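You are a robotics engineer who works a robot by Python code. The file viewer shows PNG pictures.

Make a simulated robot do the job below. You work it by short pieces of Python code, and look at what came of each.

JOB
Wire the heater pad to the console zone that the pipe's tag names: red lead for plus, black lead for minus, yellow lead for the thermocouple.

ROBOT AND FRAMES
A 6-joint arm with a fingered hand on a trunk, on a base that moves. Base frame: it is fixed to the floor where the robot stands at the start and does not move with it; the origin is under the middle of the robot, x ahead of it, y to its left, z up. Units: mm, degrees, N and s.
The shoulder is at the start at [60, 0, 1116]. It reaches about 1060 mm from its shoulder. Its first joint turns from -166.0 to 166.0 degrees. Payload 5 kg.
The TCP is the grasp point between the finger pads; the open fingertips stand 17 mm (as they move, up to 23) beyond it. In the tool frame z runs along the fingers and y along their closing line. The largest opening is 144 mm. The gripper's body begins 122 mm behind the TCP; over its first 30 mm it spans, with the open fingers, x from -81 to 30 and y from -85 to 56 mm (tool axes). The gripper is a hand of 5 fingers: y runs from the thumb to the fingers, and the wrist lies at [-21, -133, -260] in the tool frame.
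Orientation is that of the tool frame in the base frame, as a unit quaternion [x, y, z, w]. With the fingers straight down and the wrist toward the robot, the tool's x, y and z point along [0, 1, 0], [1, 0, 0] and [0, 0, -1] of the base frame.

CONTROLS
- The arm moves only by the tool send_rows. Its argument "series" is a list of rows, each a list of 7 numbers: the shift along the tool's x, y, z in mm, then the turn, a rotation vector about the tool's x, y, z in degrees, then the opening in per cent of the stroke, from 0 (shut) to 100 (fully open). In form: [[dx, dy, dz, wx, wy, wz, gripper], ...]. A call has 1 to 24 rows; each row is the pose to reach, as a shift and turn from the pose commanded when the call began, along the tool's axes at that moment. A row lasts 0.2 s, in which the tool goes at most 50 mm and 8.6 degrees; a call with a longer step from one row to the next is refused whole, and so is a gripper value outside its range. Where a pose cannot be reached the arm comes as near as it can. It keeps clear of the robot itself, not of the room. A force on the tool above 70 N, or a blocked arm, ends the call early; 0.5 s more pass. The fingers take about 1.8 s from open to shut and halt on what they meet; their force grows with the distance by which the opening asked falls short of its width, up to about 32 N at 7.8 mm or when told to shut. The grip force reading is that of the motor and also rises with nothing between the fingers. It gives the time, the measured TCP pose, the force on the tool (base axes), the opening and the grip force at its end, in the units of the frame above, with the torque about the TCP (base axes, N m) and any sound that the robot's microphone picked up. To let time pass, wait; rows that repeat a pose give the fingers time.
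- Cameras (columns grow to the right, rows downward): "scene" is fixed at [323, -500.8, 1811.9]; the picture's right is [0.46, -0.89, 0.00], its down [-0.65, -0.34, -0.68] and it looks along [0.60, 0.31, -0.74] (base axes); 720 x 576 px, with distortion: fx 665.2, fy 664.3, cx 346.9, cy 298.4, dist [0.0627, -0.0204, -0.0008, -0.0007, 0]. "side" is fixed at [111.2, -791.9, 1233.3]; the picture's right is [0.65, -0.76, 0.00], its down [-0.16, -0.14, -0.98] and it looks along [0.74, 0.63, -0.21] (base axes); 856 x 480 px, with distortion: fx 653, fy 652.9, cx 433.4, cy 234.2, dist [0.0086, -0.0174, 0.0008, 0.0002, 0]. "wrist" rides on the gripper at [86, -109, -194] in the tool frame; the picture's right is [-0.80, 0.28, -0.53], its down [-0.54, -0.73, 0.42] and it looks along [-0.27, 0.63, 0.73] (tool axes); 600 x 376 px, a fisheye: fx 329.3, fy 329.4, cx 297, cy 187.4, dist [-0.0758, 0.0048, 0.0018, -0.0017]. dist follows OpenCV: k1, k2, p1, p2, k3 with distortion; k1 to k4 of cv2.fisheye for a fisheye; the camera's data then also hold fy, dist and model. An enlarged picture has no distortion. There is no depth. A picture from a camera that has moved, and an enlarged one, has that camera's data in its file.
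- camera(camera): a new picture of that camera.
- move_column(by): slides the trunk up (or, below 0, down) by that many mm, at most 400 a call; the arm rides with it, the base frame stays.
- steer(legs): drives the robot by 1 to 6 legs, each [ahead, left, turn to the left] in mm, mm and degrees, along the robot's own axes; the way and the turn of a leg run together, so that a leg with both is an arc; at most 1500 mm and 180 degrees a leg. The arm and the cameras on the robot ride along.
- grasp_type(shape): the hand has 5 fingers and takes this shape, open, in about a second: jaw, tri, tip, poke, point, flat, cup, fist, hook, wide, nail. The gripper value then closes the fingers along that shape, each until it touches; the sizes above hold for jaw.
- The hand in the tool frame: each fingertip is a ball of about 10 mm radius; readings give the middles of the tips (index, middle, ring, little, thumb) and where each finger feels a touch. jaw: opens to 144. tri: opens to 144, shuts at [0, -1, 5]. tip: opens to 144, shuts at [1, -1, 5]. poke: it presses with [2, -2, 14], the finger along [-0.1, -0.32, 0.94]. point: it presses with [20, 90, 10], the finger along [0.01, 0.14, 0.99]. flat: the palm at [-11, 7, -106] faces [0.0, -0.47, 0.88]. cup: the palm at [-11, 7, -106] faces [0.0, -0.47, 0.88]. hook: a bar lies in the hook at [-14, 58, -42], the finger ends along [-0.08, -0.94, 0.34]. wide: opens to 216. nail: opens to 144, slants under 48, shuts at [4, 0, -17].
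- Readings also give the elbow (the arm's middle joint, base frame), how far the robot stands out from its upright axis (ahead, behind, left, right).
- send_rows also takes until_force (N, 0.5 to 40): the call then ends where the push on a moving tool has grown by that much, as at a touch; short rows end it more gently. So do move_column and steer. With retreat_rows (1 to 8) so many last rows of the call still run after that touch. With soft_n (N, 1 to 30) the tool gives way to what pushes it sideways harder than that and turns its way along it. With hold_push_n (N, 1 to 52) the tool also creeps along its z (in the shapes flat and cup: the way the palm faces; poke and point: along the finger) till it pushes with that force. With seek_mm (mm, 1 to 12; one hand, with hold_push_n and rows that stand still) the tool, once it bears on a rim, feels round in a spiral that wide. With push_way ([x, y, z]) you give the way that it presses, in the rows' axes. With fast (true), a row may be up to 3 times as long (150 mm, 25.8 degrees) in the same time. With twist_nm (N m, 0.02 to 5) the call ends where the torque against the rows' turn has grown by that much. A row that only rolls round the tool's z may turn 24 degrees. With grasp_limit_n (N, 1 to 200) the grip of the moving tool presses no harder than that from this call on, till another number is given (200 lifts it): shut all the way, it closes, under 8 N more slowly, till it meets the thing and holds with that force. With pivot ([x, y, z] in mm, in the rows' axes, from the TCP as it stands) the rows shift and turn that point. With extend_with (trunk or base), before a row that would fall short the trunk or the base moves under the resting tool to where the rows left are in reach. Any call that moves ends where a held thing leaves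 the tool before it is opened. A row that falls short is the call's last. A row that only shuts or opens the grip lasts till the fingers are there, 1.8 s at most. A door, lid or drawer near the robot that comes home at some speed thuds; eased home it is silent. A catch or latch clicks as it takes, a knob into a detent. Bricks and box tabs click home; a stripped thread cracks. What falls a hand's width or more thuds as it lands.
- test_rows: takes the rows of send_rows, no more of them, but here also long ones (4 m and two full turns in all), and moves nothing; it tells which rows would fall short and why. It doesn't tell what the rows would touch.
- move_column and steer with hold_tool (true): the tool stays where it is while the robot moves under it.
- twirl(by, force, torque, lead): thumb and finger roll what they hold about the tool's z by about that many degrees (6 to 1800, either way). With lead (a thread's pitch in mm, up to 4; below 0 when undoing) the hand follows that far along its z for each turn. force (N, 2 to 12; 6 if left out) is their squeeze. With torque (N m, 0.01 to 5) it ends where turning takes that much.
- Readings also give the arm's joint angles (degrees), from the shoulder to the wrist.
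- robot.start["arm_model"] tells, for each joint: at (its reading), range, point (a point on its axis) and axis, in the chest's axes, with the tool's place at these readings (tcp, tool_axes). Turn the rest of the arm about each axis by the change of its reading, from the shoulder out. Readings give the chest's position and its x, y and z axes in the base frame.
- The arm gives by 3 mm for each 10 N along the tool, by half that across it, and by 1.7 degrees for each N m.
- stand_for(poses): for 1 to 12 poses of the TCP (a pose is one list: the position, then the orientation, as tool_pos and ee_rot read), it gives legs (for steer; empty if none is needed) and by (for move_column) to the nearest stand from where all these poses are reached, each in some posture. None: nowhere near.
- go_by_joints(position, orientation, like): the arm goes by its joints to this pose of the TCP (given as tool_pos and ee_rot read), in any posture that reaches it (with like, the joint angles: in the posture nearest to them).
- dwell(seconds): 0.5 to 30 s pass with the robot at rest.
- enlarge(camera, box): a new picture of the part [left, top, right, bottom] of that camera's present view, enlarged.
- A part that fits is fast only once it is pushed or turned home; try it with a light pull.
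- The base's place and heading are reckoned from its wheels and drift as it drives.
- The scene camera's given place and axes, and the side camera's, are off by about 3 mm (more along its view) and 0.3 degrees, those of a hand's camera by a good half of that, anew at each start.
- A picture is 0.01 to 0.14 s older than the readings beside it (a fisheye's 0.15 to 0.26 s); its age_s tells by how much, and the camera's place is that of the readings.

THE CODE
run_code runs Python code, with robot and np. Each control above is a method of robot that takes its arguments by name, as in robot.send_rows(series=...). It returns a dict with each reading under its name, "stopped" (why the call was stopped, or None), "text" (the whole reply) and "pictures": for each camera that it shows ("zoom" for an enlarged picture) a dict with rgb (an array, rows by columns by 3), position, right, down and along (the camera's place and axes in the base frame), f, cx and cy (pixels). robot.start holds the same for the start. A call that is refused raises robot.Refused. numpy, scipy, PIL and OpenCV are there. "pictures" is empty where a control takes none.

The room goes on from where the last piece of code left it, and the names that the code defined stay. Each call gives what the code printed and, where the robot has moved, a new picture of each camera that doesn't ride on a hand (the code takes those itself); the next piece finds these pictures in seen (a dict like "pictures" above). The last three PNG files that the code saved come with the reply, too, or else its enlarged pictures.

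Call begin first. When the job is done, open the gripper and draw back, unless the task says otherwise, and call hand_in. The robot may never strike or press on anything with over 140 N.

Request:
begin()

```text
The code runs in /workdir/runs/start0.
time_s: 0.0
tool_pos: [389.5, -235.6, 1220.6]
ee_rot: [0.707, 0.707, 0.001, 0.0]
wrist_force: [0.2, -0.5, -0.3]
torque: [0.01, -0.02, 0.0]
width: 143.5
grasp_force: 0.1
shape: jaw
fingertips: [[8.9, 81.1, 4.7], [-16.4, 82.2, 6.3], [-39.0, 82.9, 0.1], [-61.3, 79.8, -25.5], [-0.7, -83.7, 2.9]]
joint angles: [52.7, -20.7, 0.0, 113.3, 9.3, 78.4, -82.3]
elbow: [5.9, 72.1, 1459.6]
trunk travel left (down, up): [-525.0, 65.0]
robot x, y, heading: [0.6, 1.4, 0.1]
stands out: [497.0, 319.0, 319.0, 325.0]
chest position: [-0.2, 0.7, 1116.1]
chest axes: [[1.0, 0.0, -0.0001], [0.0, 1.0, 0.0], [0.0001, 0.0, 1.0]]
at 0 s; pictures: scene, side
```

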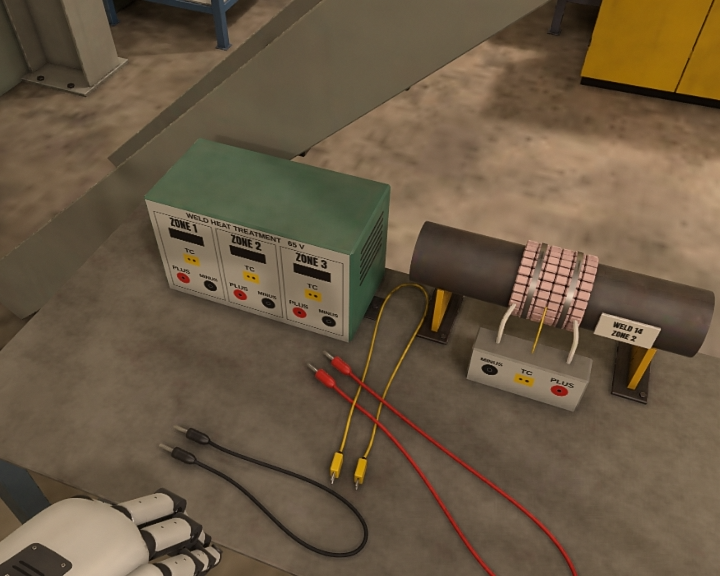

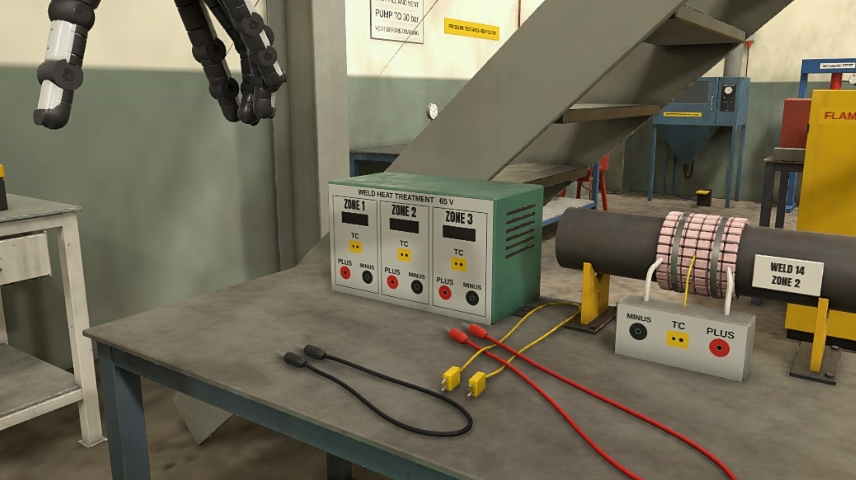

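```python
import cv2, json
from PIL import Image
print({k:v for k,v in robot.start.items() if k not in('pictures','text')})
for k,p in robot.start['pictures'].items(): print(k,{a:b for a,b in p.items() if a!='rgb'})
def save(p,name): Image.fromarray(p['rgb']).save(name)
Z={}
for nm,cam,box in [('a','scene',[450,290,680,430]),('b','scene',[140,190,380,350]),('c','scene',[290,330,410,510])]:
    r=robot.enlarge(camera=cam,box=box); Z[nm]=r['pictures']['zoom']; save(Z[nm],nm+'.png'); print({a:b for a,b in Z[nm].items() if a!='rgb'},Z[nm]['rgb'].shape)
```

```text
{'stopped': None, 'time_s': 0.0, 'tool_pos': [389.5, -235.6, 1220.6], 'ee_rot': [0.707, 0.707, 0.001, 0.0], 'wrist_force': [0.2, -0.5, -0.3], 'torque': [0.01, -0.02, 0.0], 'width': 143.5, 'grasp_force': 0.1, 'shape': 'jaw', 'fingertips': [[8.9, 81.1, 4.7], [-16.4, 82.2, 6.3], [-39.0, 82.9, 0.1], [-61.3, 79.8, -25.5], [-0.7, -83.7, 2.9]], 'joint angles': [52.7, -20.7, 0.0, 113.3, 9.3, 78.4, -82.3], 'elbow': [5.9, 72.1, 1459.6], 'trunk travel left (down, up)': [-525.0, 65.0], 'robot x, y, heading': [0.6, 1.4, 0.1], 'stands out': [497.0, 319.0, 319.0, 325.0], 'chest position': [-0.2, 0.7, 1116.1], 'chest axes': [[1.0, 0.0, -0.0001], [0.0, 1.0, 0.0], [0.0001, 0.0, 1.0]], 'arm_model': {'at': [52.67, -20.66, 0.0, 113.29, 9.31, 78.38, -82.3], 'range': [[-164.0, 164.0], [-84.0, 118.0], [0.0, 0.0], [2.0, 147.0], [-164.0, 164.0], [-164.0, 164.0], [-172.0, 172.0]], 'point': [[59.9, 0.0, -171.4], [59.9, 0.0, 0.2], [37.2, 29.8, 99.5], [6.4, 70.1, 345.0], [87.0, -35.6, 378.1], [256.0, -257.2, 365.4], [298.2, -257.2, 309.5]], 'axis': [[0.0001, 0.0, -1.0], [0.7951, 0.6065, 0.0001], [0.0, 0.0, 0.0], [0.7951, 0.6065, 0.0001], [0.6058, -0.7943, -0.0457], [0.9863, 0.1159, 0.117], [0.6019, -0.0001, -0.7986]], 'slides': [False, False,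 False, False, False, False, False], 'tcp': [389.4, -235.9, 105.2], 'tool_axes': [[0.0002, 1.0, 0.0], [1.0, -0.0002, 0.0001], [0.0001, 0.0, -1.0]]}}
scene {'position': array([ 323. , -500.8, 1811.9]), 'right': array([ 0.4608, -0.8875,  0.    ]), 'down': array([-0.6538, -0.3395, -0.6762]), 'along': array([ 0.6001,  0.3116, -0.7367]), 'f': 665.2, 'cx': 346.9, 'cy': 298.4, 'fy': 664.3, 'dist': array([ 0.0627, -0.0204, -0.0008, -0.0007,  0.    ]), 'model': 'radial', 'age_s': 0.11}
wrist {'position': array([ 282.4, -148.8, 1414.2]), 'right': array([ 0.2833, -0.7977,  0.5325]), 'down': array([-0.7268, -0.5408, -0.4234]), 'along': array([ 0.6258, -0.2671, -0.7329]), 'f': 329.3, 'cx': 297.0, 'cy': 187.4, 'fy': 329.4, 'dist': array([-0.0758,  0.0048,  0.0018, -0.0017]), 'model': 'fisheye', 'age_s': 0.221}
side {'position': array([ 111.2, -791.9, 1233.3]), 'right': array([ 0.6478, -0.7618,  0.    ]), 'down': array([-0.1618, -0.1376, -0.9772]), 'along': array([ 0.7444,  0.633 , -0.2124]), 'f': 653.0, 'cx': 433.4, 'cy': 234.2, 'fy': 652.9, 'dist': array([ 0.0086, -0.0174,  0.0008,  0.0002,  0.    ]), 'model': 'radial', 'age_s': 0.069}
{'position': array([ 323. , -500.8, 1811.9]), 'right': array([ 0.4608, -0.8875,  0.    ]), 'down': array([-0.6538, -0.3395, -0.6762]), 'along': array([ 0.6001,  0.3116, -0.7367]), 'f': 2119.0, 'cx': -327.6, 'cy': 93.3, 'age_s': 0.11} (579, 720, 3)
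{'position': array([ 323. , -500.8, 1811.9]), 'right': array([ 0.4608, -0.8875,  0.    ]), 'down': array([-0.6538, -0.3395, -0.6762]), 'along': array([ 0.6001,  0.3116, -0.7367]), 'f': 2007.4, 'cx': 620.0, 'cy': 374.7, 'age_s': 0.11} (579, 720, 3)
{'position': array([ 323. , -500.8, 1811.9]), 'right': array([ 0.4608, -0.8875,  0.    ]), 'down': array([-0.6538, -0.3395, -0.6762]), 'along': array([ 0.6001,  0.3116, -0.7367]), 'f': 2148.3, 'cx': 349.9, 'cy': -102.2, 'age_s': 0.11} (579, 720, 3)
at 0 s; pictures: a.png, b.png, c.png
```

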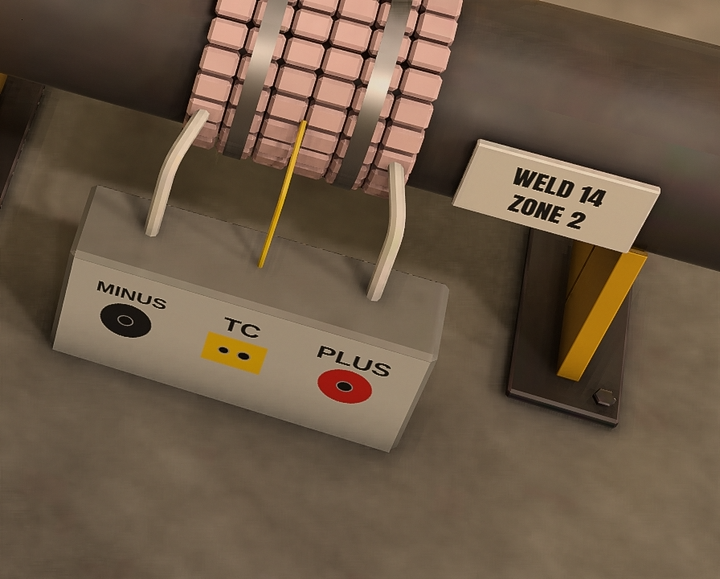

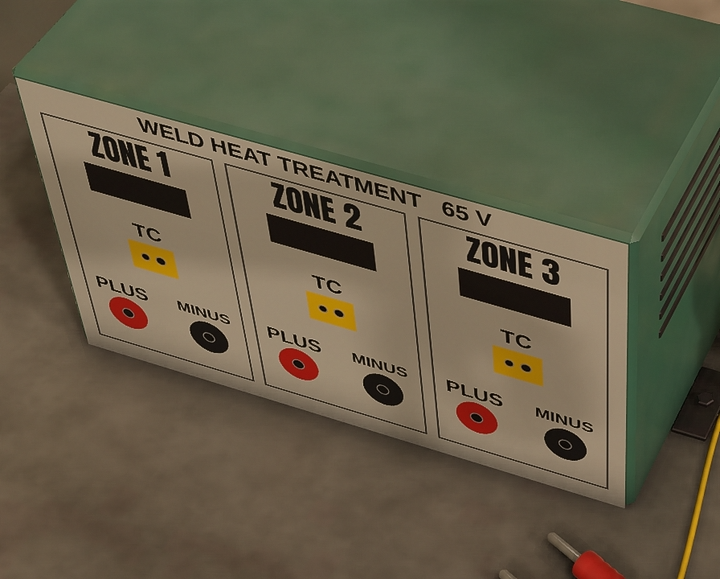

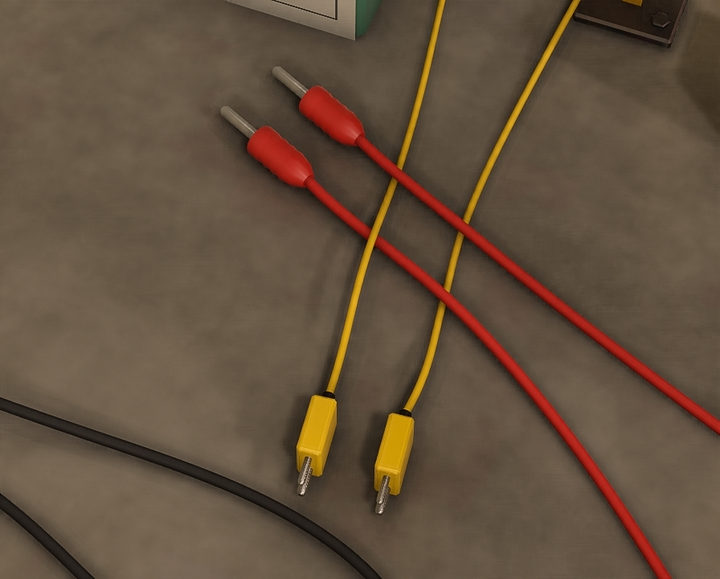

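```python
def zoom(cam,box,nm=None):
    r=robot.enlarge(camera=cam,box=box); p=r['pictures']['zoom']
    if nm: Z[nm]=p; save(p,nm+'.png')
    return p
zoom('side',[425,345,505,405],'d'); zoom('scene',[315,440,385,500],'e'); zoom('side',[615,305,745,375],'f')
```

```text
at 0 s; pictures: d.png, e.png, f.png
```

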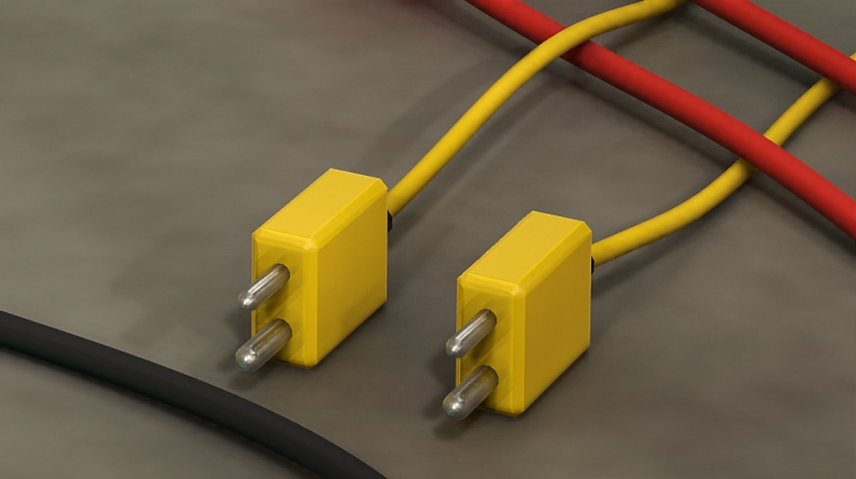

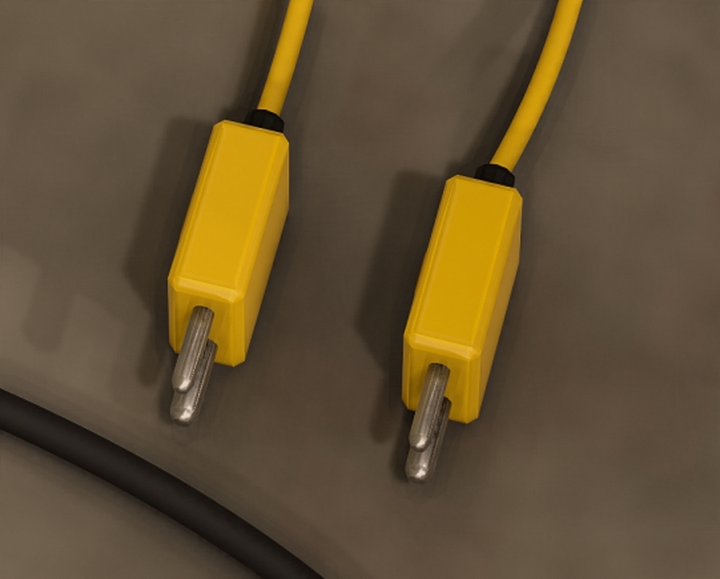

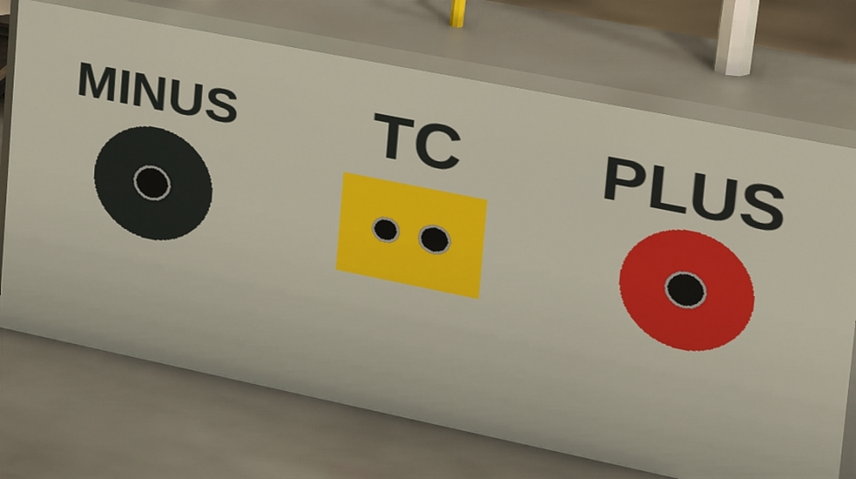

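```python
zoom('side',[360,225,490,315],'g'); zoom('side',[260,330,350,380],'h'); zoom('side',[425,310,505,355],'i')
```

```text
at 0 s; pictures: g.png, h.png, i.png
```

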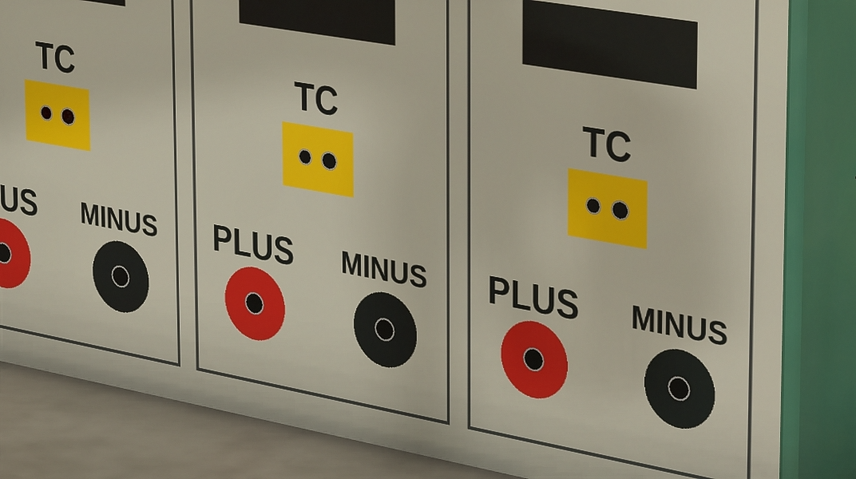

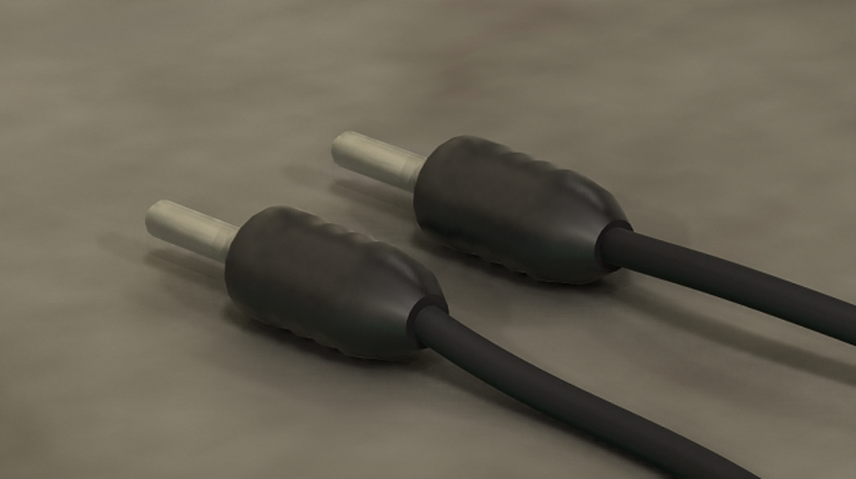

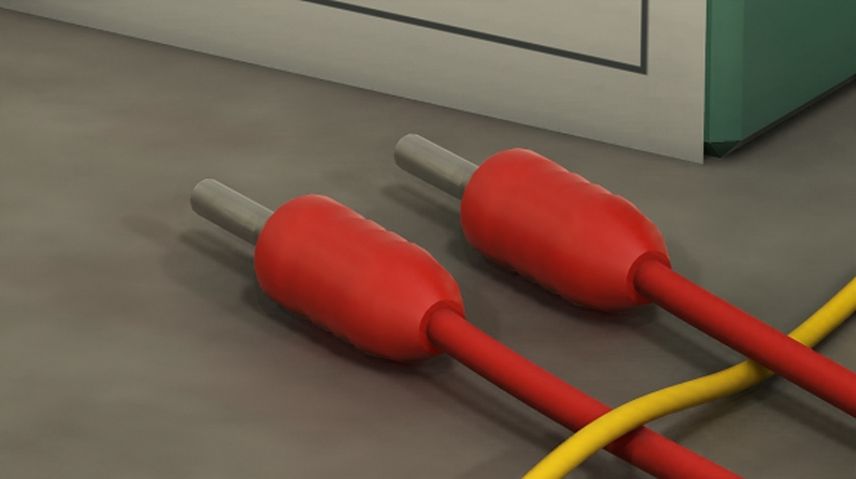

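```python
from scipy.spatial.transform import Rotation as Rot
np.set_printoptions(precision=1,suppress=True,linewidth=160)
def ray(p,u,v):
    if 'dist' in p:
        K=np.array([[p['f'],0,p['cx']],[0,p.get('fy',p['f']),p['cy']],[0,0,1.]])
        pt=np.array([[[u,v]]],float)
        if p['model']=='fisheye': x,y=cv2.fisheye.undistortPoints(pt,K,np.array(p['dist'],float))[0,0]
        else: x,y=cv2.undistortPoints(pt,K,np.array(p['dist'],float))[0,0]
    else: x,y=(u-p['cx'])/p['f'],(v-p['cy'])/p['f']
    d=x*np.array(p['right'])+y*np.array(p['down'])+np.array(p['along'])
    return np.array(p['position'],float),d/np.linalg.norm(d)
def proj(p,X):
    X=np.atleast_2d(X)-p['position']; c=np.stack([X@p['right'],X@p['down'],X@p['along']],1)
    if 'dist' in p:
        K=np.array([[p['f'],0,p['cx']],[0,p.get('fy',p['f']),p['cy']],[0,0,1.]])
        if p['model']=='fisheye': o=cv2.fisheye.projectPoints(c[None],np.zeros(3),np.zeros(3),K,np.array(p['dist'],float))[0][0]
        else: o=cv2.projectPoints(c,np.zeros(3),np.zeros(3),K,np.array(p['dist'],float))[0][:,0]
    else: o=c[:,:2]/c[:,2:]*p['f']+[p['cx'],p['cy']]
    return o.squeeze()
def tri(*obs):
    A=np.zeros((3,3));b=np.zeros(3);L=[]
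    for p,uv in obs:
        o,d=ray(p,*uv);M=np.eye(3)-np.outer(d,d);A+=M;b+=M@o;L.append((o,M))
    X=np.linalg.solve(A,b); return X,np.array([np.linalg.norm(M@(X-o)) for o,M in L])
def onz(p,uv,z):
    o,d=ray(p,*uv); return o+d*(z-o[2])/d[2]
S={}
for n,a,b in [('pM',(125.5,320),(152,183)),('pTl',(223,350.5),(385.5,229.5)),('pTr',(243.5,356),(434.5,239.5)),('pP',(344.5,386.5),(685,290))]:
    S[n],e=tri((Z['a'],a),(Z['f'],b)); print(n,S[n],e)
for n,a,b in [('cP',(298,364),(254.5,303)),('cM',(383,389.5),(384.5,329)),('cTl',(323.5,309),(305,157)),('cTr',(338.5,313.5),(329,160.5)),('c3P',(476.5,418),(533.5,359)),('c3M',(565,444.5),(679,388)),('c1M',(209,337),(120,276))]:
    S[n],e=tri((Z['b'],a),(Z['g'],b)); print(n,S[n],e)
zoom('scene',[145,410,225,475],'j');zoom('scene',[295,340,365,400],'k')
for n,a,b in [('y1 tip top',(183,385),(246,302)),('y1 tip bot',(182,418),(245,360)),('y1 top rear',(252,131),(358,176)),('y1 top front',(206,287),(287,236)),('y2 tip top',(419,445),(453,347)),('y2 tip bot',(416,476),(453,407)),('y2 top rear',(485,184),(558,218)),('y2 top front',(443,342),(491,281))]:
    print(n,*tri((Z['e'],a),(Z['d'],b)))
sc=robot.start['pictures']['scene'];sd=robot.start['pictures']['side']
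print('console corner',*tri((Z['b'],(625,507)),(Z['i'],(703,162))))
print('console top L',*tri((sc,(145.5,199)),(sd,(329,183))))
print('console top R',*tri((sc,(351,254)),(sd,(494,199))))
print('pad box bot L',*tri((sc,(467,378)),(sd,(615,353))))
print('pad box bot R',*tri((sc,(574,411)),(sd,(742,381))))
```

```text
pM [1062.  -403.3  863.6] [3.2 3.2]
pTl [1066.4 -457.6  864.2] [3.4 3.4]
pTr [1068.1 -468.6  864. ] [3.2 3.2]
pP [1073.3 -522.8  864.3] [3.1 3.1]
cP [1012.1   87.   862.3] [4. 4.]
cM [1018.1   26.4  862.7] [3.7 3.7]
cTl [1014.5   61.7  922.5] [3.5 3.5]
cTr [1015.6   51.1  922.7] [3.8 3.8]
c3P [1024.4  -38.9  862.9] [3.7 3.7]
c3M [1030.6  -98.9  863.1] [3.7 3.7]
c1M [1005.4  152.2  862.3] [3.8 3.8]
y1 tip top [ 761.8 -249.9  836.6] [3.7 3.7]
y1 tip bot [ 761.5 -249.9  825.8] [3.8 3.8]
y1 top rear [ 805.2 -240.1  842.8] [4. 4.]
y1 top front [ 776.3 -246.9  843. ] [4. 4.]
y2 tip top [ 769.8 -289.3  837.4] [3.7 3.7]
y2 tip bot [ 770.  -289.   826.1] [4. 4.]
y2 top rear [ 814.  -279.   842.9] [3.6 3.6]
y2 top front [ 785.2 -285.8  843.1] [3.7 3.7]
console corner [1035.7 -138.3  817.9] [3.6 3.6]
console top L [ 996.1  250.8 1048.7] [3.9 3.9]
console top R [1036.5 -140.7 1050.9] [2.5 2.5]
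pad box bot L [1060.1 -368.3  818.5] [3.1 3.1]
pad box bot R [1078.2 -557.5  820.3] [3. 3.]
at 0 s; pictures: j.png, k.png
```

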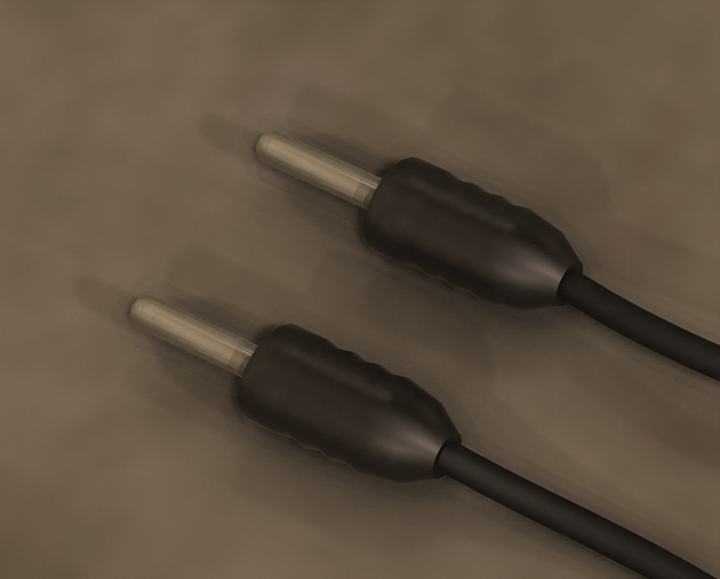

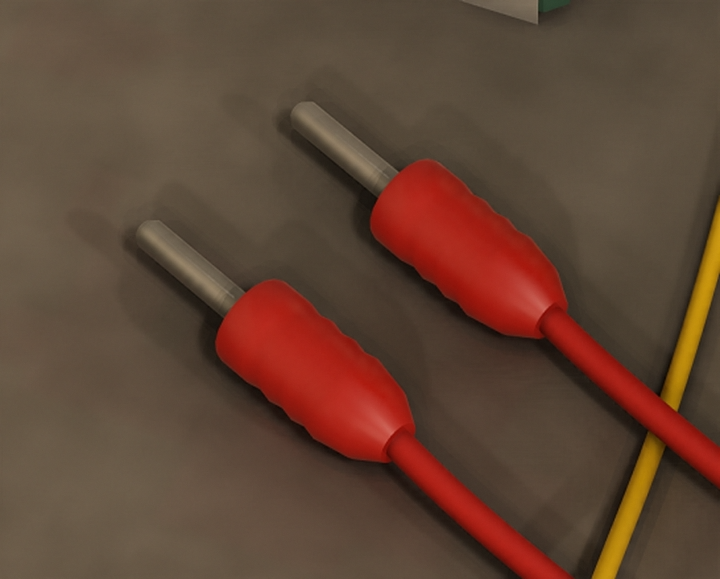

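```python
for n,a,b in [('k1 tip',(137,308),(153,217)),('k1 rear',(448,457),(427,323)),('k2 tip',(263,146),(339,149)),('k2 rear',(569,285),(613,247))]:
    S[n],e=tri((Z['j'],a),(Z['h'],b)); print(n,S[n],e)
for n,a,b in [('r1 tip',(145,231),(200,195)),('r1 rear',(401,445),(441,326)),('r2 tip',(299,112),(404,150)),('r2 rear',(553,321),(648,276))]:
    S[n],e=tri((Z['k'],a),(Z['i'],b)); print(n,S[n],e)
for n in ['k1','k2','r1','r2']:
    d=S[n+' tip']-S[n+' rear']; print(n,np.linalg.norm(d),np.degrees(np.arctan2(d[1],d[0])))
for uv in [(83,331),(480,480),(330,262)]: print('table',onz(sd,uv,818))
for uv in [(0,460),(290,575),(0,350),(719,365)]: print('table',onz(sc,uv,818))
for uv in [(365,535),(330,555),(492,575),(577,575),(410,285)]: print('lead',onz(sc,uv,821))
w=robot.camera(camera='wrist')['pictures']['wrist']; save(w,'w.png')
# top view
def topview(p,x0=500,x1=1300,y0=-800,y1=400,z=820,s=0.8):
    xs=np.arange(x1,x0,-1/s);ys=np.arange(y1,y0,-1/s)
    X,Y=np.meshgrid(xs,ys,indexing='ij');P=np.stack([X.ravel(),Y.ravel(),np.full(X.size,z)],1)
    uv=proj(p,P).reshape(X.shape+(2,)).astype(np.float32)
    im=cv2.remap(p['rgb'],uv[...,0],uv[...,1],cv2.INTER_LINEAR)
    for x in range(x0,x1,100):
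        r=int((x1-x)*s);cv2.line(im,(0,r),(15,r),(255,255,255));cv2.putText(im,str(x),(17,r),0,.4,(255,255,255))
    for y in range(y0,y1,100):
        c=int((y1-y)*s);cv2.line(im,(c,0),(c,15),(255,255,255));cv2.putText(im,str(y),(c-12,28),0,.4,(255,255,255))
    return im
Image.fromarray(topview(sc)).save('top.png')
```

```text
k1 tip [692.   37.2 826.6] [4. 4.]
k1 rear [693.4 -33.4 826.9] [4. 4.]
k2 tip [731.3  37.7 826.5] [4.1 4.1]
k2 rear [733.2 -32.2 826.8] [4. 4.]
r1 tip [949.1 -98.3 827. ] [3.7 3.7]
r1 rear [ 927.3 -165.3  827.7] [3.5 3.5]
r2 tip [ 987.9 -110.6  826.9] [3.7 3.7]
r2 rear [ 965.5 -177.5  827.8] [3.5 3.5]
k1 70.54886623890609 91.14417306676394
k2 69.96488342302496 91.6021084917589
r1 70.45158615757296 72.03377453523734
r2 70.57110867782437 71.45506402025184
table [545.5 396.3 818. ]
table [ 634.1 -414.3  818. ]
table [1149.5  430.8  818. ]
table [552.9 256.7 818. ]
table [ 608.3 -259.4  818. ]
table [718.2 433.1 818. ]
table [1299.  -761.1  818. ]
lead [ 710.1 -330.8  821. ]
lead [ 659.3 -298.   821. ]
lead [ 743. -520.  821.]
lead [ 800.6 -628.2  821. ]
lead [1223.3 -179.7  821. ]
at 0 s; pictures: w.png, top.png
```

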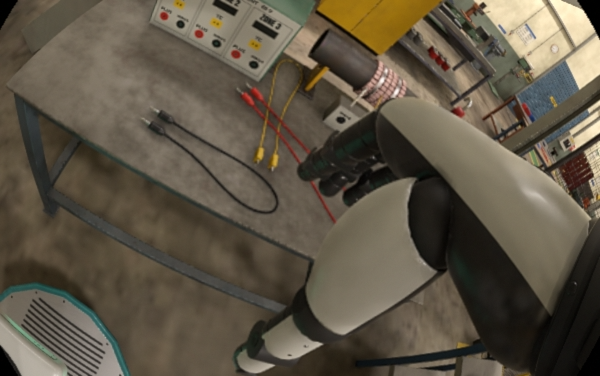

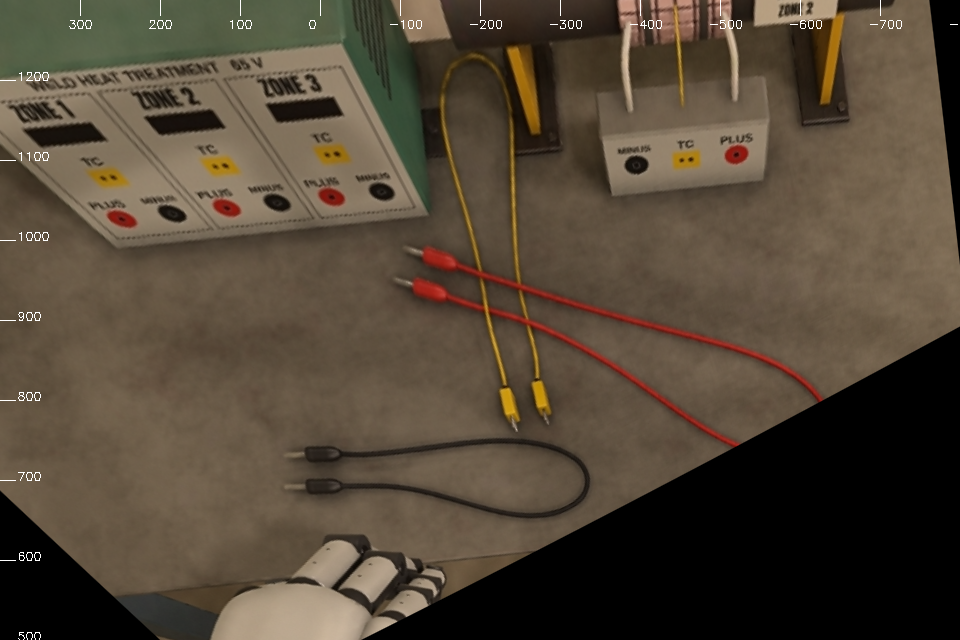

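```python
last=robot.start
def show(r,keys=('time_s','stopped','tool_pos','ee_rot','wrist_force','torque','width','grasp_force','joint angles')):
    print({k:r.get(k) for k in keys})
for sh in ['tri','tip','nail']:
    r=robot.grasp_type(shape=sh); print(sh,r['fingertips'],r['width'])
    for g in [35,14]:
        r=robot.send_rows(series=[[0,0,0,0,0,0,g]]); print(sh,g,r['fingertips'],r['width'])
    zoom('side',[0,0,330,185],'hand_'+sh)
print(r['text'])
```

```text
tri [[12.1, 80.9, 4.6], [-13.0, 82.7, 5.4], [-36.2, -10.0, -76.0], [-51.9, -12.5, -80.2], [-0.7, -83.7, 2.9]] 143.3
tri 35 [[12.4, 34.3, 6.7], [-11.7, 33.9, 6.2], [-36.1, -10.1, -78.7], [-51.4, -12.0, -88.1], [0.2, -35.4, 4.5]] 46.5
tri 14 [[13.6, 18.8, 5.5], [-12.0, 19.8, 5.8], [-34.5, -9.7, -79.0], [-51.4, -12.0, -88.1], [-0.1, -20.2, 3.9]] 17.4
tip [[0.3, 80.6, 3.6], [-11.9, -5.1, -65.1], [-34.5, -9.7, -79.0], [-51.4, -12.0, -88.1], [0.4, -80.5, 2.1]] 136.8
tip 35 [[0.2, 34.5, 6.0], [-11.5, -5.3, -67.2], [-34.5, -9.7, -79.0], [-51.0, -11.3, -88.1], [0.0, -34.9, 4.1]] 48.2
tip 14 [[1.3, 18.7, 4.8], [-12.0, -4.9, -67.2], [-35.9, -10.0, -78.0], [-51.6, -12.5, -87.6], [0.1, -21.3, 3.7]] 21.5
nail [[-0.5, 81.1, 3.3], [-12.0, -4.9, -67.2], [-35.5, -9.6, -77.7], [-52.0, -12.2, -87.2], [-0.3, -80.7, 2.5]] 132.5
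nail 35 [[2.3, 34.0, -14.1], [-12.8, -5.4, -67.7], [-35.1, -9.9, -79.3], [-51.7, -12.2, -88.1], [0.3, -35.5, -13.2]] 51.1
nail 14 [[4.5, 16.8, -16.3], [-11.7, -5.2, -69.5], [-35.6, -9.9, -81.5], [-52.4, -12.4, -90.6], [2.8, -19.0, -18.9]] 18.9
time_s: 12.7
tool_pos: [389.4, -235.7, 1220.6]
ee_rot: [0.707, 0.707, 0.001, 0.0]
wrist_force: [-0.7, 0.4, -0.6]
mean force: [0.08, 0.17, -0.05]
torque: [-0.01, -0.02, -0.02]
width: 18.9
grasp_force: 0.1
shape: nail
fingertips: [[4.5, 16.8, -16.3], [-11.7, -5.2, -69.5], [-35.6, -9.9, -81.5], [-52.4, -12.4, -90.6], [2.8, -19.0, -18.9]]
joint angles: [52.7, -20.7, 0.0, 113.3, 9.3, 78.4, -82.3]
elbow: [6.0, 69.1, 1460.0]
joints allow a turn about the tool's z of: [10.0, -70.0]
trunk travel left (down, up): [-525.0, 65.0]
robot x, y, heading: [0.6, 1.4, 0.1]
stands out: [467.0, 319.0, 319.0, 325.0]
chest position: [-0.2, 0.7, 1116.1]
chest axes: [[1.0, 0.0, -0.0001], [0.0, 1.0, 0.0], [0.0001, 0.0, 1.0]]
at 13 s; pictures: scene, side, hand_tri.png, hand_tip.png, hand_nail.png
```

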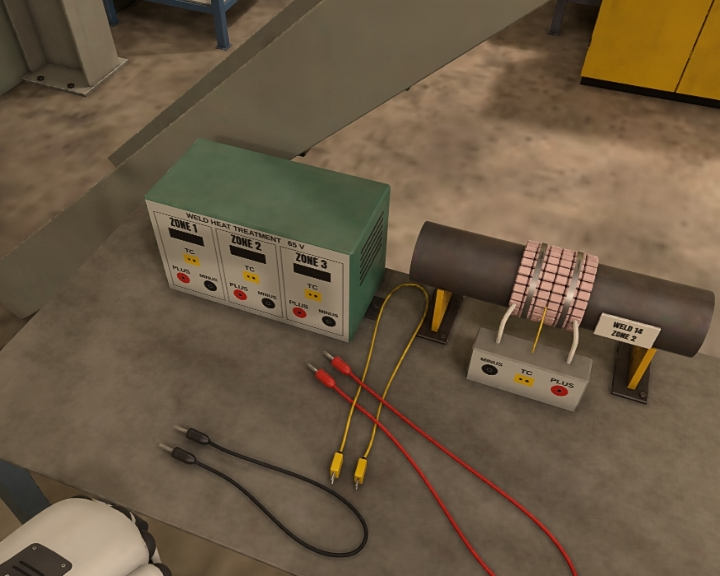

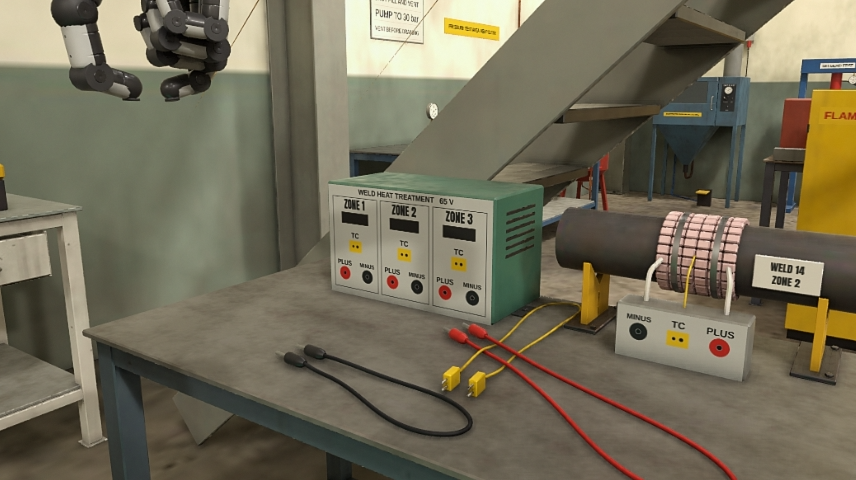

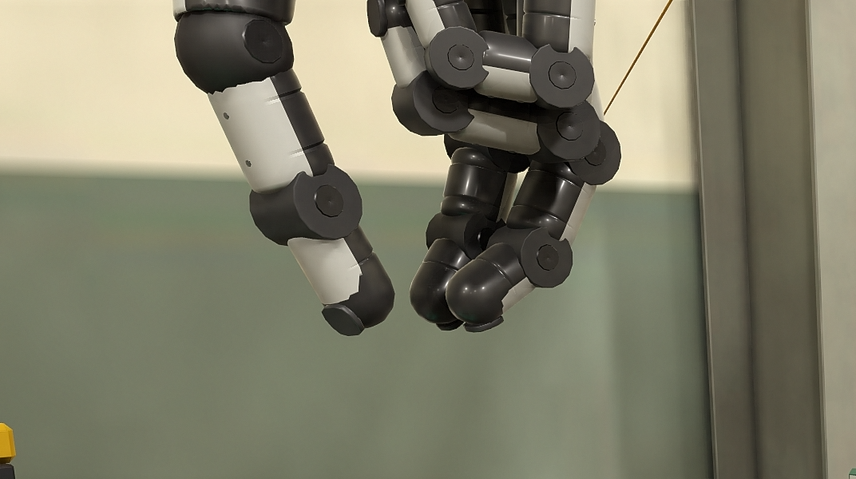

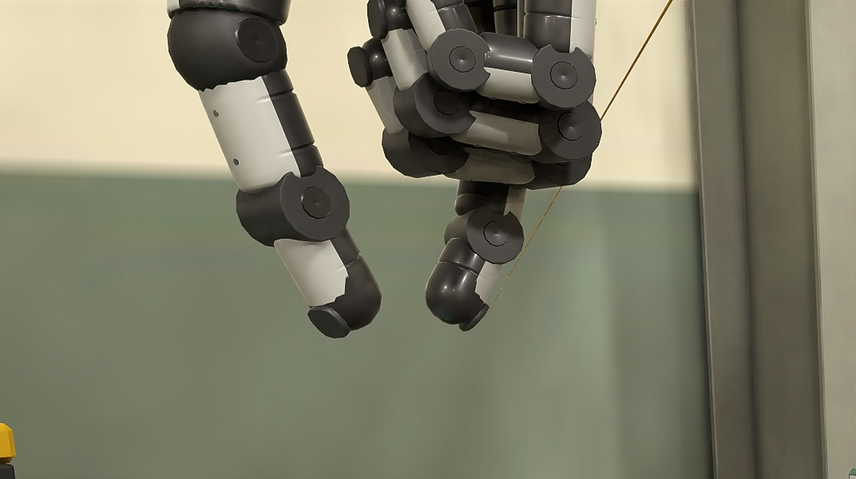

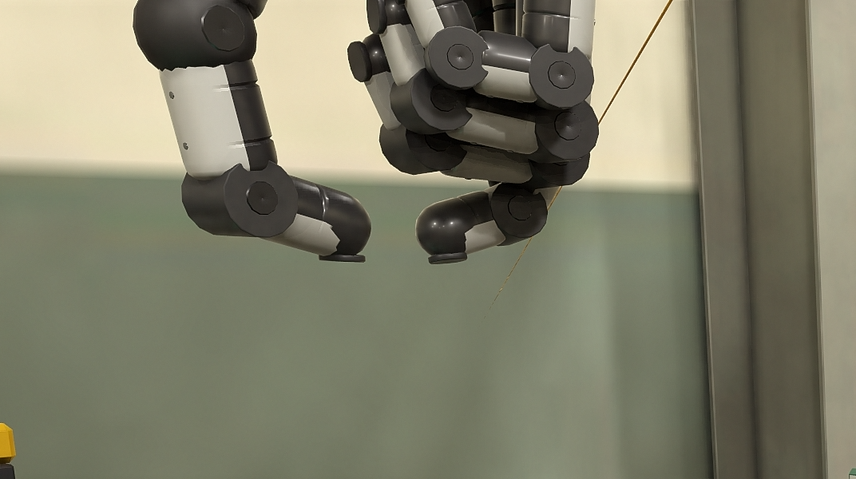

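```python
AM=robot.start['arm_model']
JI=[0,1,3,4,5,6]
Q0=np.array(AM['at']);PT=np.array(AM['point']);AX=np.array(AM['axis']);RG=np.array(AM['range'])
for i in JI: AX[i]/=np.linalg.norm(AX[i])
R0=np.array(AM['tool_axes']).T; R0=Rot.from_matrix(R0).as_matrix(); P0=np.array(AM['tcp'])
def rodr(a,t):
    K=np.array([[0,-a[2],a[1]],[a[2],0,-a[0]],[-a[1],a[0],0]]);return np.eye(3)+np.sin(t)*K+(1-np.cos(t))*K@K
def fk(q,full=False):
    R=np.eye(3);t=np.zeros(3);pts=[];axs=[]
    for i in JI:
        pts.append(R@PT[i]+t);axs.append(R@AX[i])
        Ri=rodr(AX[i],np.radians(q[i]-Q0[i]));t=R@(PT[i]-Ri@PT[i])+t;R=R@Ri
    if full: return R@P0+t,R@R0,np.array(pts),np.array(axs)
    return R@P0+t,R@R0
def ik(p,R,q,it=60):
    q=np.array(q,float)
    for k in range(it):
        pc,Rc,pts,axs=fk(q,True)
        e=np.r_[p-pc,300*Rot.from_matrix(R@Rc.T).as_rotvec()]
        if np.linalg.norm(e)<0.05: break
        J=np.r_[np.cross(axs,pc-pts).T,300*axs.T]
        dq=J.T@np.linalg.solve(J@J.T+25*np.eye(6),e)
        m=np.abs(dq).max()
        if m>0.3: dq*=0.3/m
        q[JI]+=np.degrees(dq); q=np.clip(q,RG[:,0],RG[:,1])
    pc,Rc,pts,axs=fk(q,True);J=np.r_[np.cross(axs,pc-pts).T,300*axs.T]
    return q,np.linalg.norm(e),np.linalg.svd(J)[1][-1]
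def ori(head,tilt=0,roll=0):
    # tool x toward heading 'head', z down; tilt>0 leans fingers toward +x heading (hand behind); roll about the horizontal heading axis
    h=np.radians(head);n=np.array([np.cos(h),np.sin(h),0]);z=np.array([0,0,-1.]);y=np.cross(z,n)
    R=np.c_[n,y,z]@rodr(np.array([0,1.,0]),np.radians(tilt))
    return rodr(n,np.radians(roll))@R
print(ori(0,30).round(2))
def allik(p,R,n=60):
    rng=np.random.default_rng(0);out=[]
    for k in range(n):
        q=rng.uniform(RG[:,0],RG[:,1]);q[0]=rng.uniform(-60,80);q[1]=rng.uniform(-20,60)
        q,e,s=ik(p,R,q)
        if e<0.5 and not any(np.abs(q-o[0]).max()<3 for o in out): out.append((q,s))
    return out
chest=np.array([200,-200,1116.])
for nm,p,R in [('cP',[985,85,868],ori(5.6,30)),('pP',[1050,-525,868],ori(5.6,30)),('k1',[693,-5,832],ori(91,30)),('r2',[973,-155,832],ori(72,30)),('y',[790,-243,835],ori(193,0)),('y',[790,-243,835],ori(13,0))]:
    print(nm)
    for q,s in allik(np.array(p)-chest,R,30): print('   ',q,round(s))
# plug size
p=Z['k']; 
d=np.linalg.norm(S['r1 tip']-p['position']); print('mm/px',(S['r1 tip']-p['position'])@p['along']/p['f'])
```

```text
[[ 0.9  0.   0.5]
 [ 0.  -1.   0. ]
 [ 0.5  0.  -0.9]]
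cP
    [-35.5  59.1   0.   62.6 -74.1  78.4 133.5] 77
    [-35.5  59.1   0.   62.6 150.3 -78.4  -2.1] 81
pP
    [ 18.2  53.7   0.   72.5 -70.7  30.  120.6] 50
    [ 18.2  53.7   0.   72.5 124.6 -30.  -44.1] 50
k1
    [  -8.3   20.8    0.   144.3  134.5   38.7 -134.2] 69
    [ -8.3  20.8   0.  144.3 -25.6 -38.7  65.7] 68
r2
    [  5.8  42.2   0.  101.1 110.5  19.6 -92.7] 35
    [  5.8  42.2   0.  101.1 -59.6 -19.6  97.1] 35
y
    [  16.1   44.2    0.    88.1    9.2   84.6 -161.5] 106
    [  16.1   44.2    0.    88.  -121.8  -84.6   67.5] 102
y
    [ -9.7  30.2   0.  113.5 -68.5  56.5 112.6] 102
    [ -9.7  30.2   0.  113.5 141.7 -56.5 -37.3] 105
mm/px 0.1912929773492348
at 13 s; pictures: none, as the robot has not moved
```

```python
T=30
poses=[('cP',[985,85,868],ori(5.6,T)),('cT',[985,55,928],ori(5.6,T)),('pP',[1050,-525,868],ori(5.6,T)),('pM',[1040,-405,868],ori(5.6,T)),('k1',[693,-5,832],ori(91,T)),('k1b',[800,-100,900],ori(50,T)),('r2',[973,-155,832],ori(72,T)),('r2b',[973,-355,900],ori(40,T)),('y',[790,-243,835],ori(193,0)),('y',[790,-243,835],ori(13,0))]
for ch in [(200,-200,1116),(200,-200,950),(200,-200,850),(200,-200,750),(250,-200,850),(200,-100,850),(200,-300,850),(150,-200,850)]:
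    row=[]
    for nm,p,R in poses:
        best=None
        for q in ([0,40,0,90,-50,70,100],[0,40,0,90,10,70,-100],[0,40,0,90,60,70,-60],[0,40,0,90,0,70,0]):
            q,e,s=ik(np.array(p)-ch,R,q)
            if e<0.5 and q[5]>0: best=(q,s);break
        row.append('%s:%s'%(nm,'--' if best is None else '%d[%d %d %d %d]'%(best[1],*best[0][3:])))
    print(ch,' '.join(row))
```

```text
(200, -200, 1116) cP:76[62 -74 78 133] cT:82[68 -73 78 130] pP:50[72 -70 29 120] pM:61[82 -79 36 134] k1:69[144 134 38 -134] k1b:-- r2:34[101 110 19 -92] r2b:-- y:106[88 9 84 -161] y:102[113 -68 56 112]
(200, -200, 950) cP:70[58 -74 91 116] cT:70[59 -75 93 110] pP:69[68 -52 41 92] pM:76[79 -62 46 107] k1:37[143 77 21 -62] k1b:37[131 -52 20 97] r2:39[100 51 21 -32] r2b:39[98 -5 18 40] y:103[83 0 103 -159] y:117[109 -63 73 88]
(200, -200, 850) cP:54[47 -78 102 101] cT:50[44 -79 106 94] pP:71[59 -47 53 78] pM:81[71 -56 56 91] k1:52[135 36 31 -24] k1b:60[122 -35 35 71] r2:61[94 27 31 -11] r2b:67[90 -9 33 35] y:92[75 -8 118 -161] y:114[101 -64 86 74]
(200, -200, 750) cP:-- cT:-- pP:50[42 -46 69 63] pM:69[57 -54 69 76] k1:71[124 18 45 -11] k1b:80[109 -32 50 57] r2:85[84 13 44 -3] r2b:92[77 -13 49 31] y:67[61 -19 138 -166] y:103[90 -68 100 59]
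(250, -200, 850) cP:73[62 -77 99 109] cT:70[60 -78 103 101] pP:78[74 -47 47 82] pM:86[84 -57 52 96] k1:49[142 31 32 -18] k1b:59[129 -37 37 72] r2:56[104 31 29 -15] r2b:61[99 -5 31 33] y:104[87 -7 115 -162] y:123[110 -64 85 76]
(200, -100, 850) cP:79[66 -73 88 108] cT:75[63 -73 92 99] pP:54[44 -39 55 64] pM:75[64 -48 52 81] k1:79[135 40 46 -48] k1b:50[123 -10 30 39] r2:74[90 32 39 -26] r2b:76[82 3 37 16] y:-- y:115[103 -61 77 68]
(200, -300, 850) cP:-- cT:-- pP:78[67 -54 56 88] pM:84[73 -61 63 98] k1:34[131 17 20 11] k1b:77[117 -51 43 90] r2:52[94 14 25 10] r2b:67[94 -25 34 57] y:101[80 0 109 -149] y:109[96 -66 95 78]
(150, -200, 850) cP:-- cT:-- pP:45[38 -46 62 70] pM:67[55 -55 62 85] k1:55[128 39 31 -27] k1b:61[115 -34 33 69] r2:67[83 22 34 -7] r2b:76[79 -11 36 37] y:74[61 -10 124 -160] y:105[91 -64 87 71]
at 13 s; pictures: none, as the robot has not moved
```

```python
G=35
last=robot.grasp_type(shape='tri')
last=robot.send_rows(series=[[0,0,0,0,0,0,G]])
last=robot.steer(legs=[[0,-170,0],[220,0,0]])
print(last['text'])
```

```text
time_s: 18.8
tool_pos: [609.1, -411.6, 1219.1]
ee_rot: [0.708, 0.706, 0.001, 0.0]
wrist_force: [-0.1, 0.3, 0.1]
torque: [0.01, 0.03, 0.01]
width: 50.4
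grasp_force: 0.1
shape: tri
fingertips: [[12.5, 34.9, 4.6], [-12.1, 35.8, 6.9], [-35.2, -10.4, -78.7], [-52.3, -12.0, -88.5], [-0.5, -36.5, 3.9]]
joint angles: [52.7, -20.7, 0.0, 113.3, 9.3, 78.4, -82.3]
elbow: [225.8, -103.7, 1460.0]
trunk travel left (down, up): [-525.0, 65.0]
robot x, y, heading: [222.5, -174.0, -0.4]
stands out: [477.0, 319.0, 319.0, 325.0]
chest position: [222.3, -174.4, 1115.3]
chest axes: [[1.0, -0.0029, -0.0002], [0.0029, 1.0, 0.0], [0.0002, 0.0, 1.0]]
at 19 s; pictures: scene, side
```

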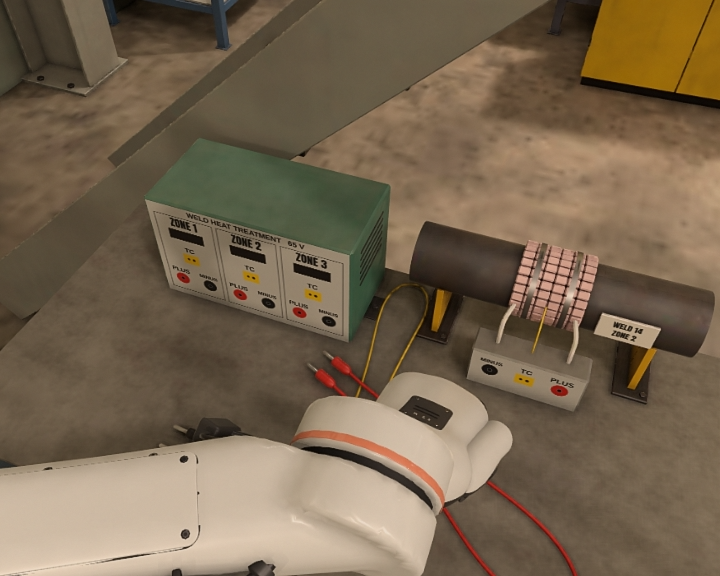

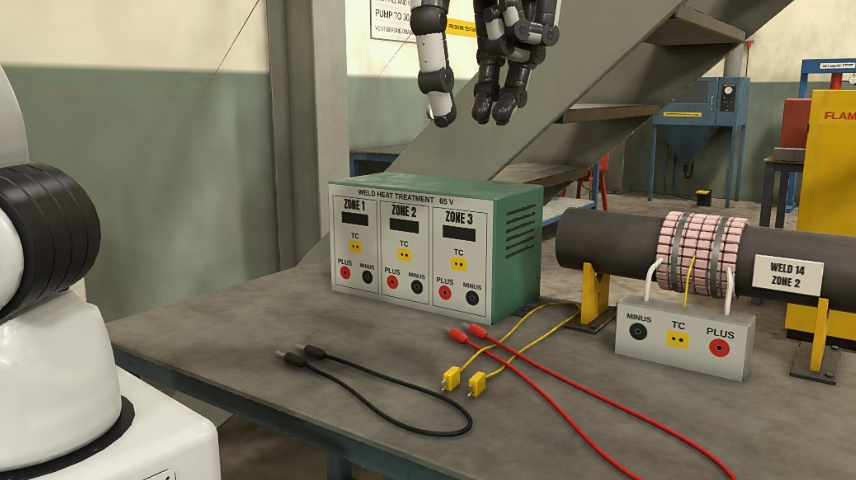

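```python
for z in (960,930,900,870): print(z,onz(sd,(213,422),z),onz(sd,(118,368),z))
def pose(r=None):
    r=r or last
    return np.array(r['tool_pos'],float),Rot.from_quat(r['ee_rot']).as_matrix()
def chestT(r=None):
    r=r or last
    return np.array(r['chest position'],float),Rot.from_matrix(np.array(r['chest axes']).T).as_matrix()
def interp(p0,Ra,p1,Rb,step=25,astep=5):
    rv=Rot.from_matrix(Ra.T@Rb).as_rotvec()
    n=max(1,int(np.ceil(max(np.linalg.norm(p1-p0)/step,np.degrees(np.linalg.norm(rv))/astep))))
    return [(p0+(p1-p0)*k/n,Ra@Rot.from_rotvec(rv*k/n).as_matrix()) for k in range(1,n+1)]
def rows_for(path,p0,Ra,g):
    return [list(map(float,np.r_[Ra.T@(p-p0),np.degrees(Rot.from_matrix(Ra.T@R).as_rotvec()),g])) for p,R in path]
def check(wps,dz=0,q=None,start=None,verbose=True):
    c,Rc=chestT();c=c+[0,0,dz];q=np.array(last['joint angles']) if q is None else q
    p0,Ra=start or pose();smin=1e9;ok=True
    for p1,Rb in wps:
        p1=np.array(p1,float);mj=0
        for p,R in interp(p0,Ra,p1,Rb,20,4):
            qn,e,s=ik(Rc.T@(p-c),Rc.T@R,q);mj=max(mj,np.abs(qn-q).max());q=qn;smin=min(smin,s)
            if e>1: ok=False
        if verbose: print('  ',p1,q,'smin %.0f maxstep %.0f'%(smin,mj),ok)
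        p0,Ra=p1,Rb
    return ok,smin,q
def brief(r):
    p,R=pose(r);print('t',r['time_s'],'stop',r['stopped'],'p',p,'F',r.get('mean force',r['wrist_force']),'T',r['torque'],'w',r['width'],'gf',r['grasp_force'],'q',r['joint angles'])
CMD=None
def go(wps,g=None,step=25,astep=5,force=False,quiet=False,**kw):
    global last,G,CMD
    if g is not None: G=g
    ok,smin,q=check(wps,verbose=False)
    if not force and (not ok or smin<15):
        check(wps);raise Exception('path bad')
    p0,Ra=pose();path=[];pp,RR=p0,Ra
    for p1,Rb in wps:
        p1=np.array(p1,float);path+=interp(pp,RR,p1,Rb,step,astep);pp,RR=p1,Rb
    while path:
        chunk,path=path[:24],path[24:]
        p0,Ra=pose()
        last=robot.send_rows(series=rows_for(chunk,p0,Ra,G),**kw)
        if last['stopped']: print('STOPPED',last['stopped']);break
    if not quiet: brief(last)
    return last
p,R=pose();c,Rc=chestT();pf,Rf=fk(np.array(last['joint angles']));print(Rc@pf+c-p)
```

```text
960 [ 377.1 -320.5  960. ] [ 375.6 -147.2  960. ]
930 [ 406.3 -268.7  930. ] [404.6 -76.4 930. ]
900 [ 435.5 -217.   900. ] [433.6  -5.6 900. ]
870 [ 464.6 -165.2  870. ] [462.6  65.1 870. ]
[1.7 0.2 1.5]
at 19 s; pictures: none, as the robot has not moved
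```

```python
wp=[([760,-300,1300],ori(72,15))]
check(wp)
go(wp)
last=robot.move_column(by=-270); brief(last)
w=robot.camera(camera='wrist')['pictures']['wrist']; save(w,'w.png')
```

```text
[ 760. -300. 1300.] [ 27.2 -12.8   0.   97.5   0.4  71.6 -28.6] smin 111 maxstep 5 True
t 21.2 stop None p [ 759.6 -301.4 1299.4] F [0.6, 0.0, -0.1] T [0.01, -0.02, -0.01] w 50.4 gf 0.1 q [27.3, -12.5, 0.0, 97.4, 0.2, 71.5, -28.7]
t 25.1 stop None p [ 759.8 -301.3 1030.1] F [-0.2, -0.4, 0.4] T [-0.04, 0.02, 0.01] w 50.4 gf 0.0 q [27.3, -12.7, 0.0, 97.9, 0.5, 71.1, -28.7]
at 25 s; pictures: scene, side, w.png
```

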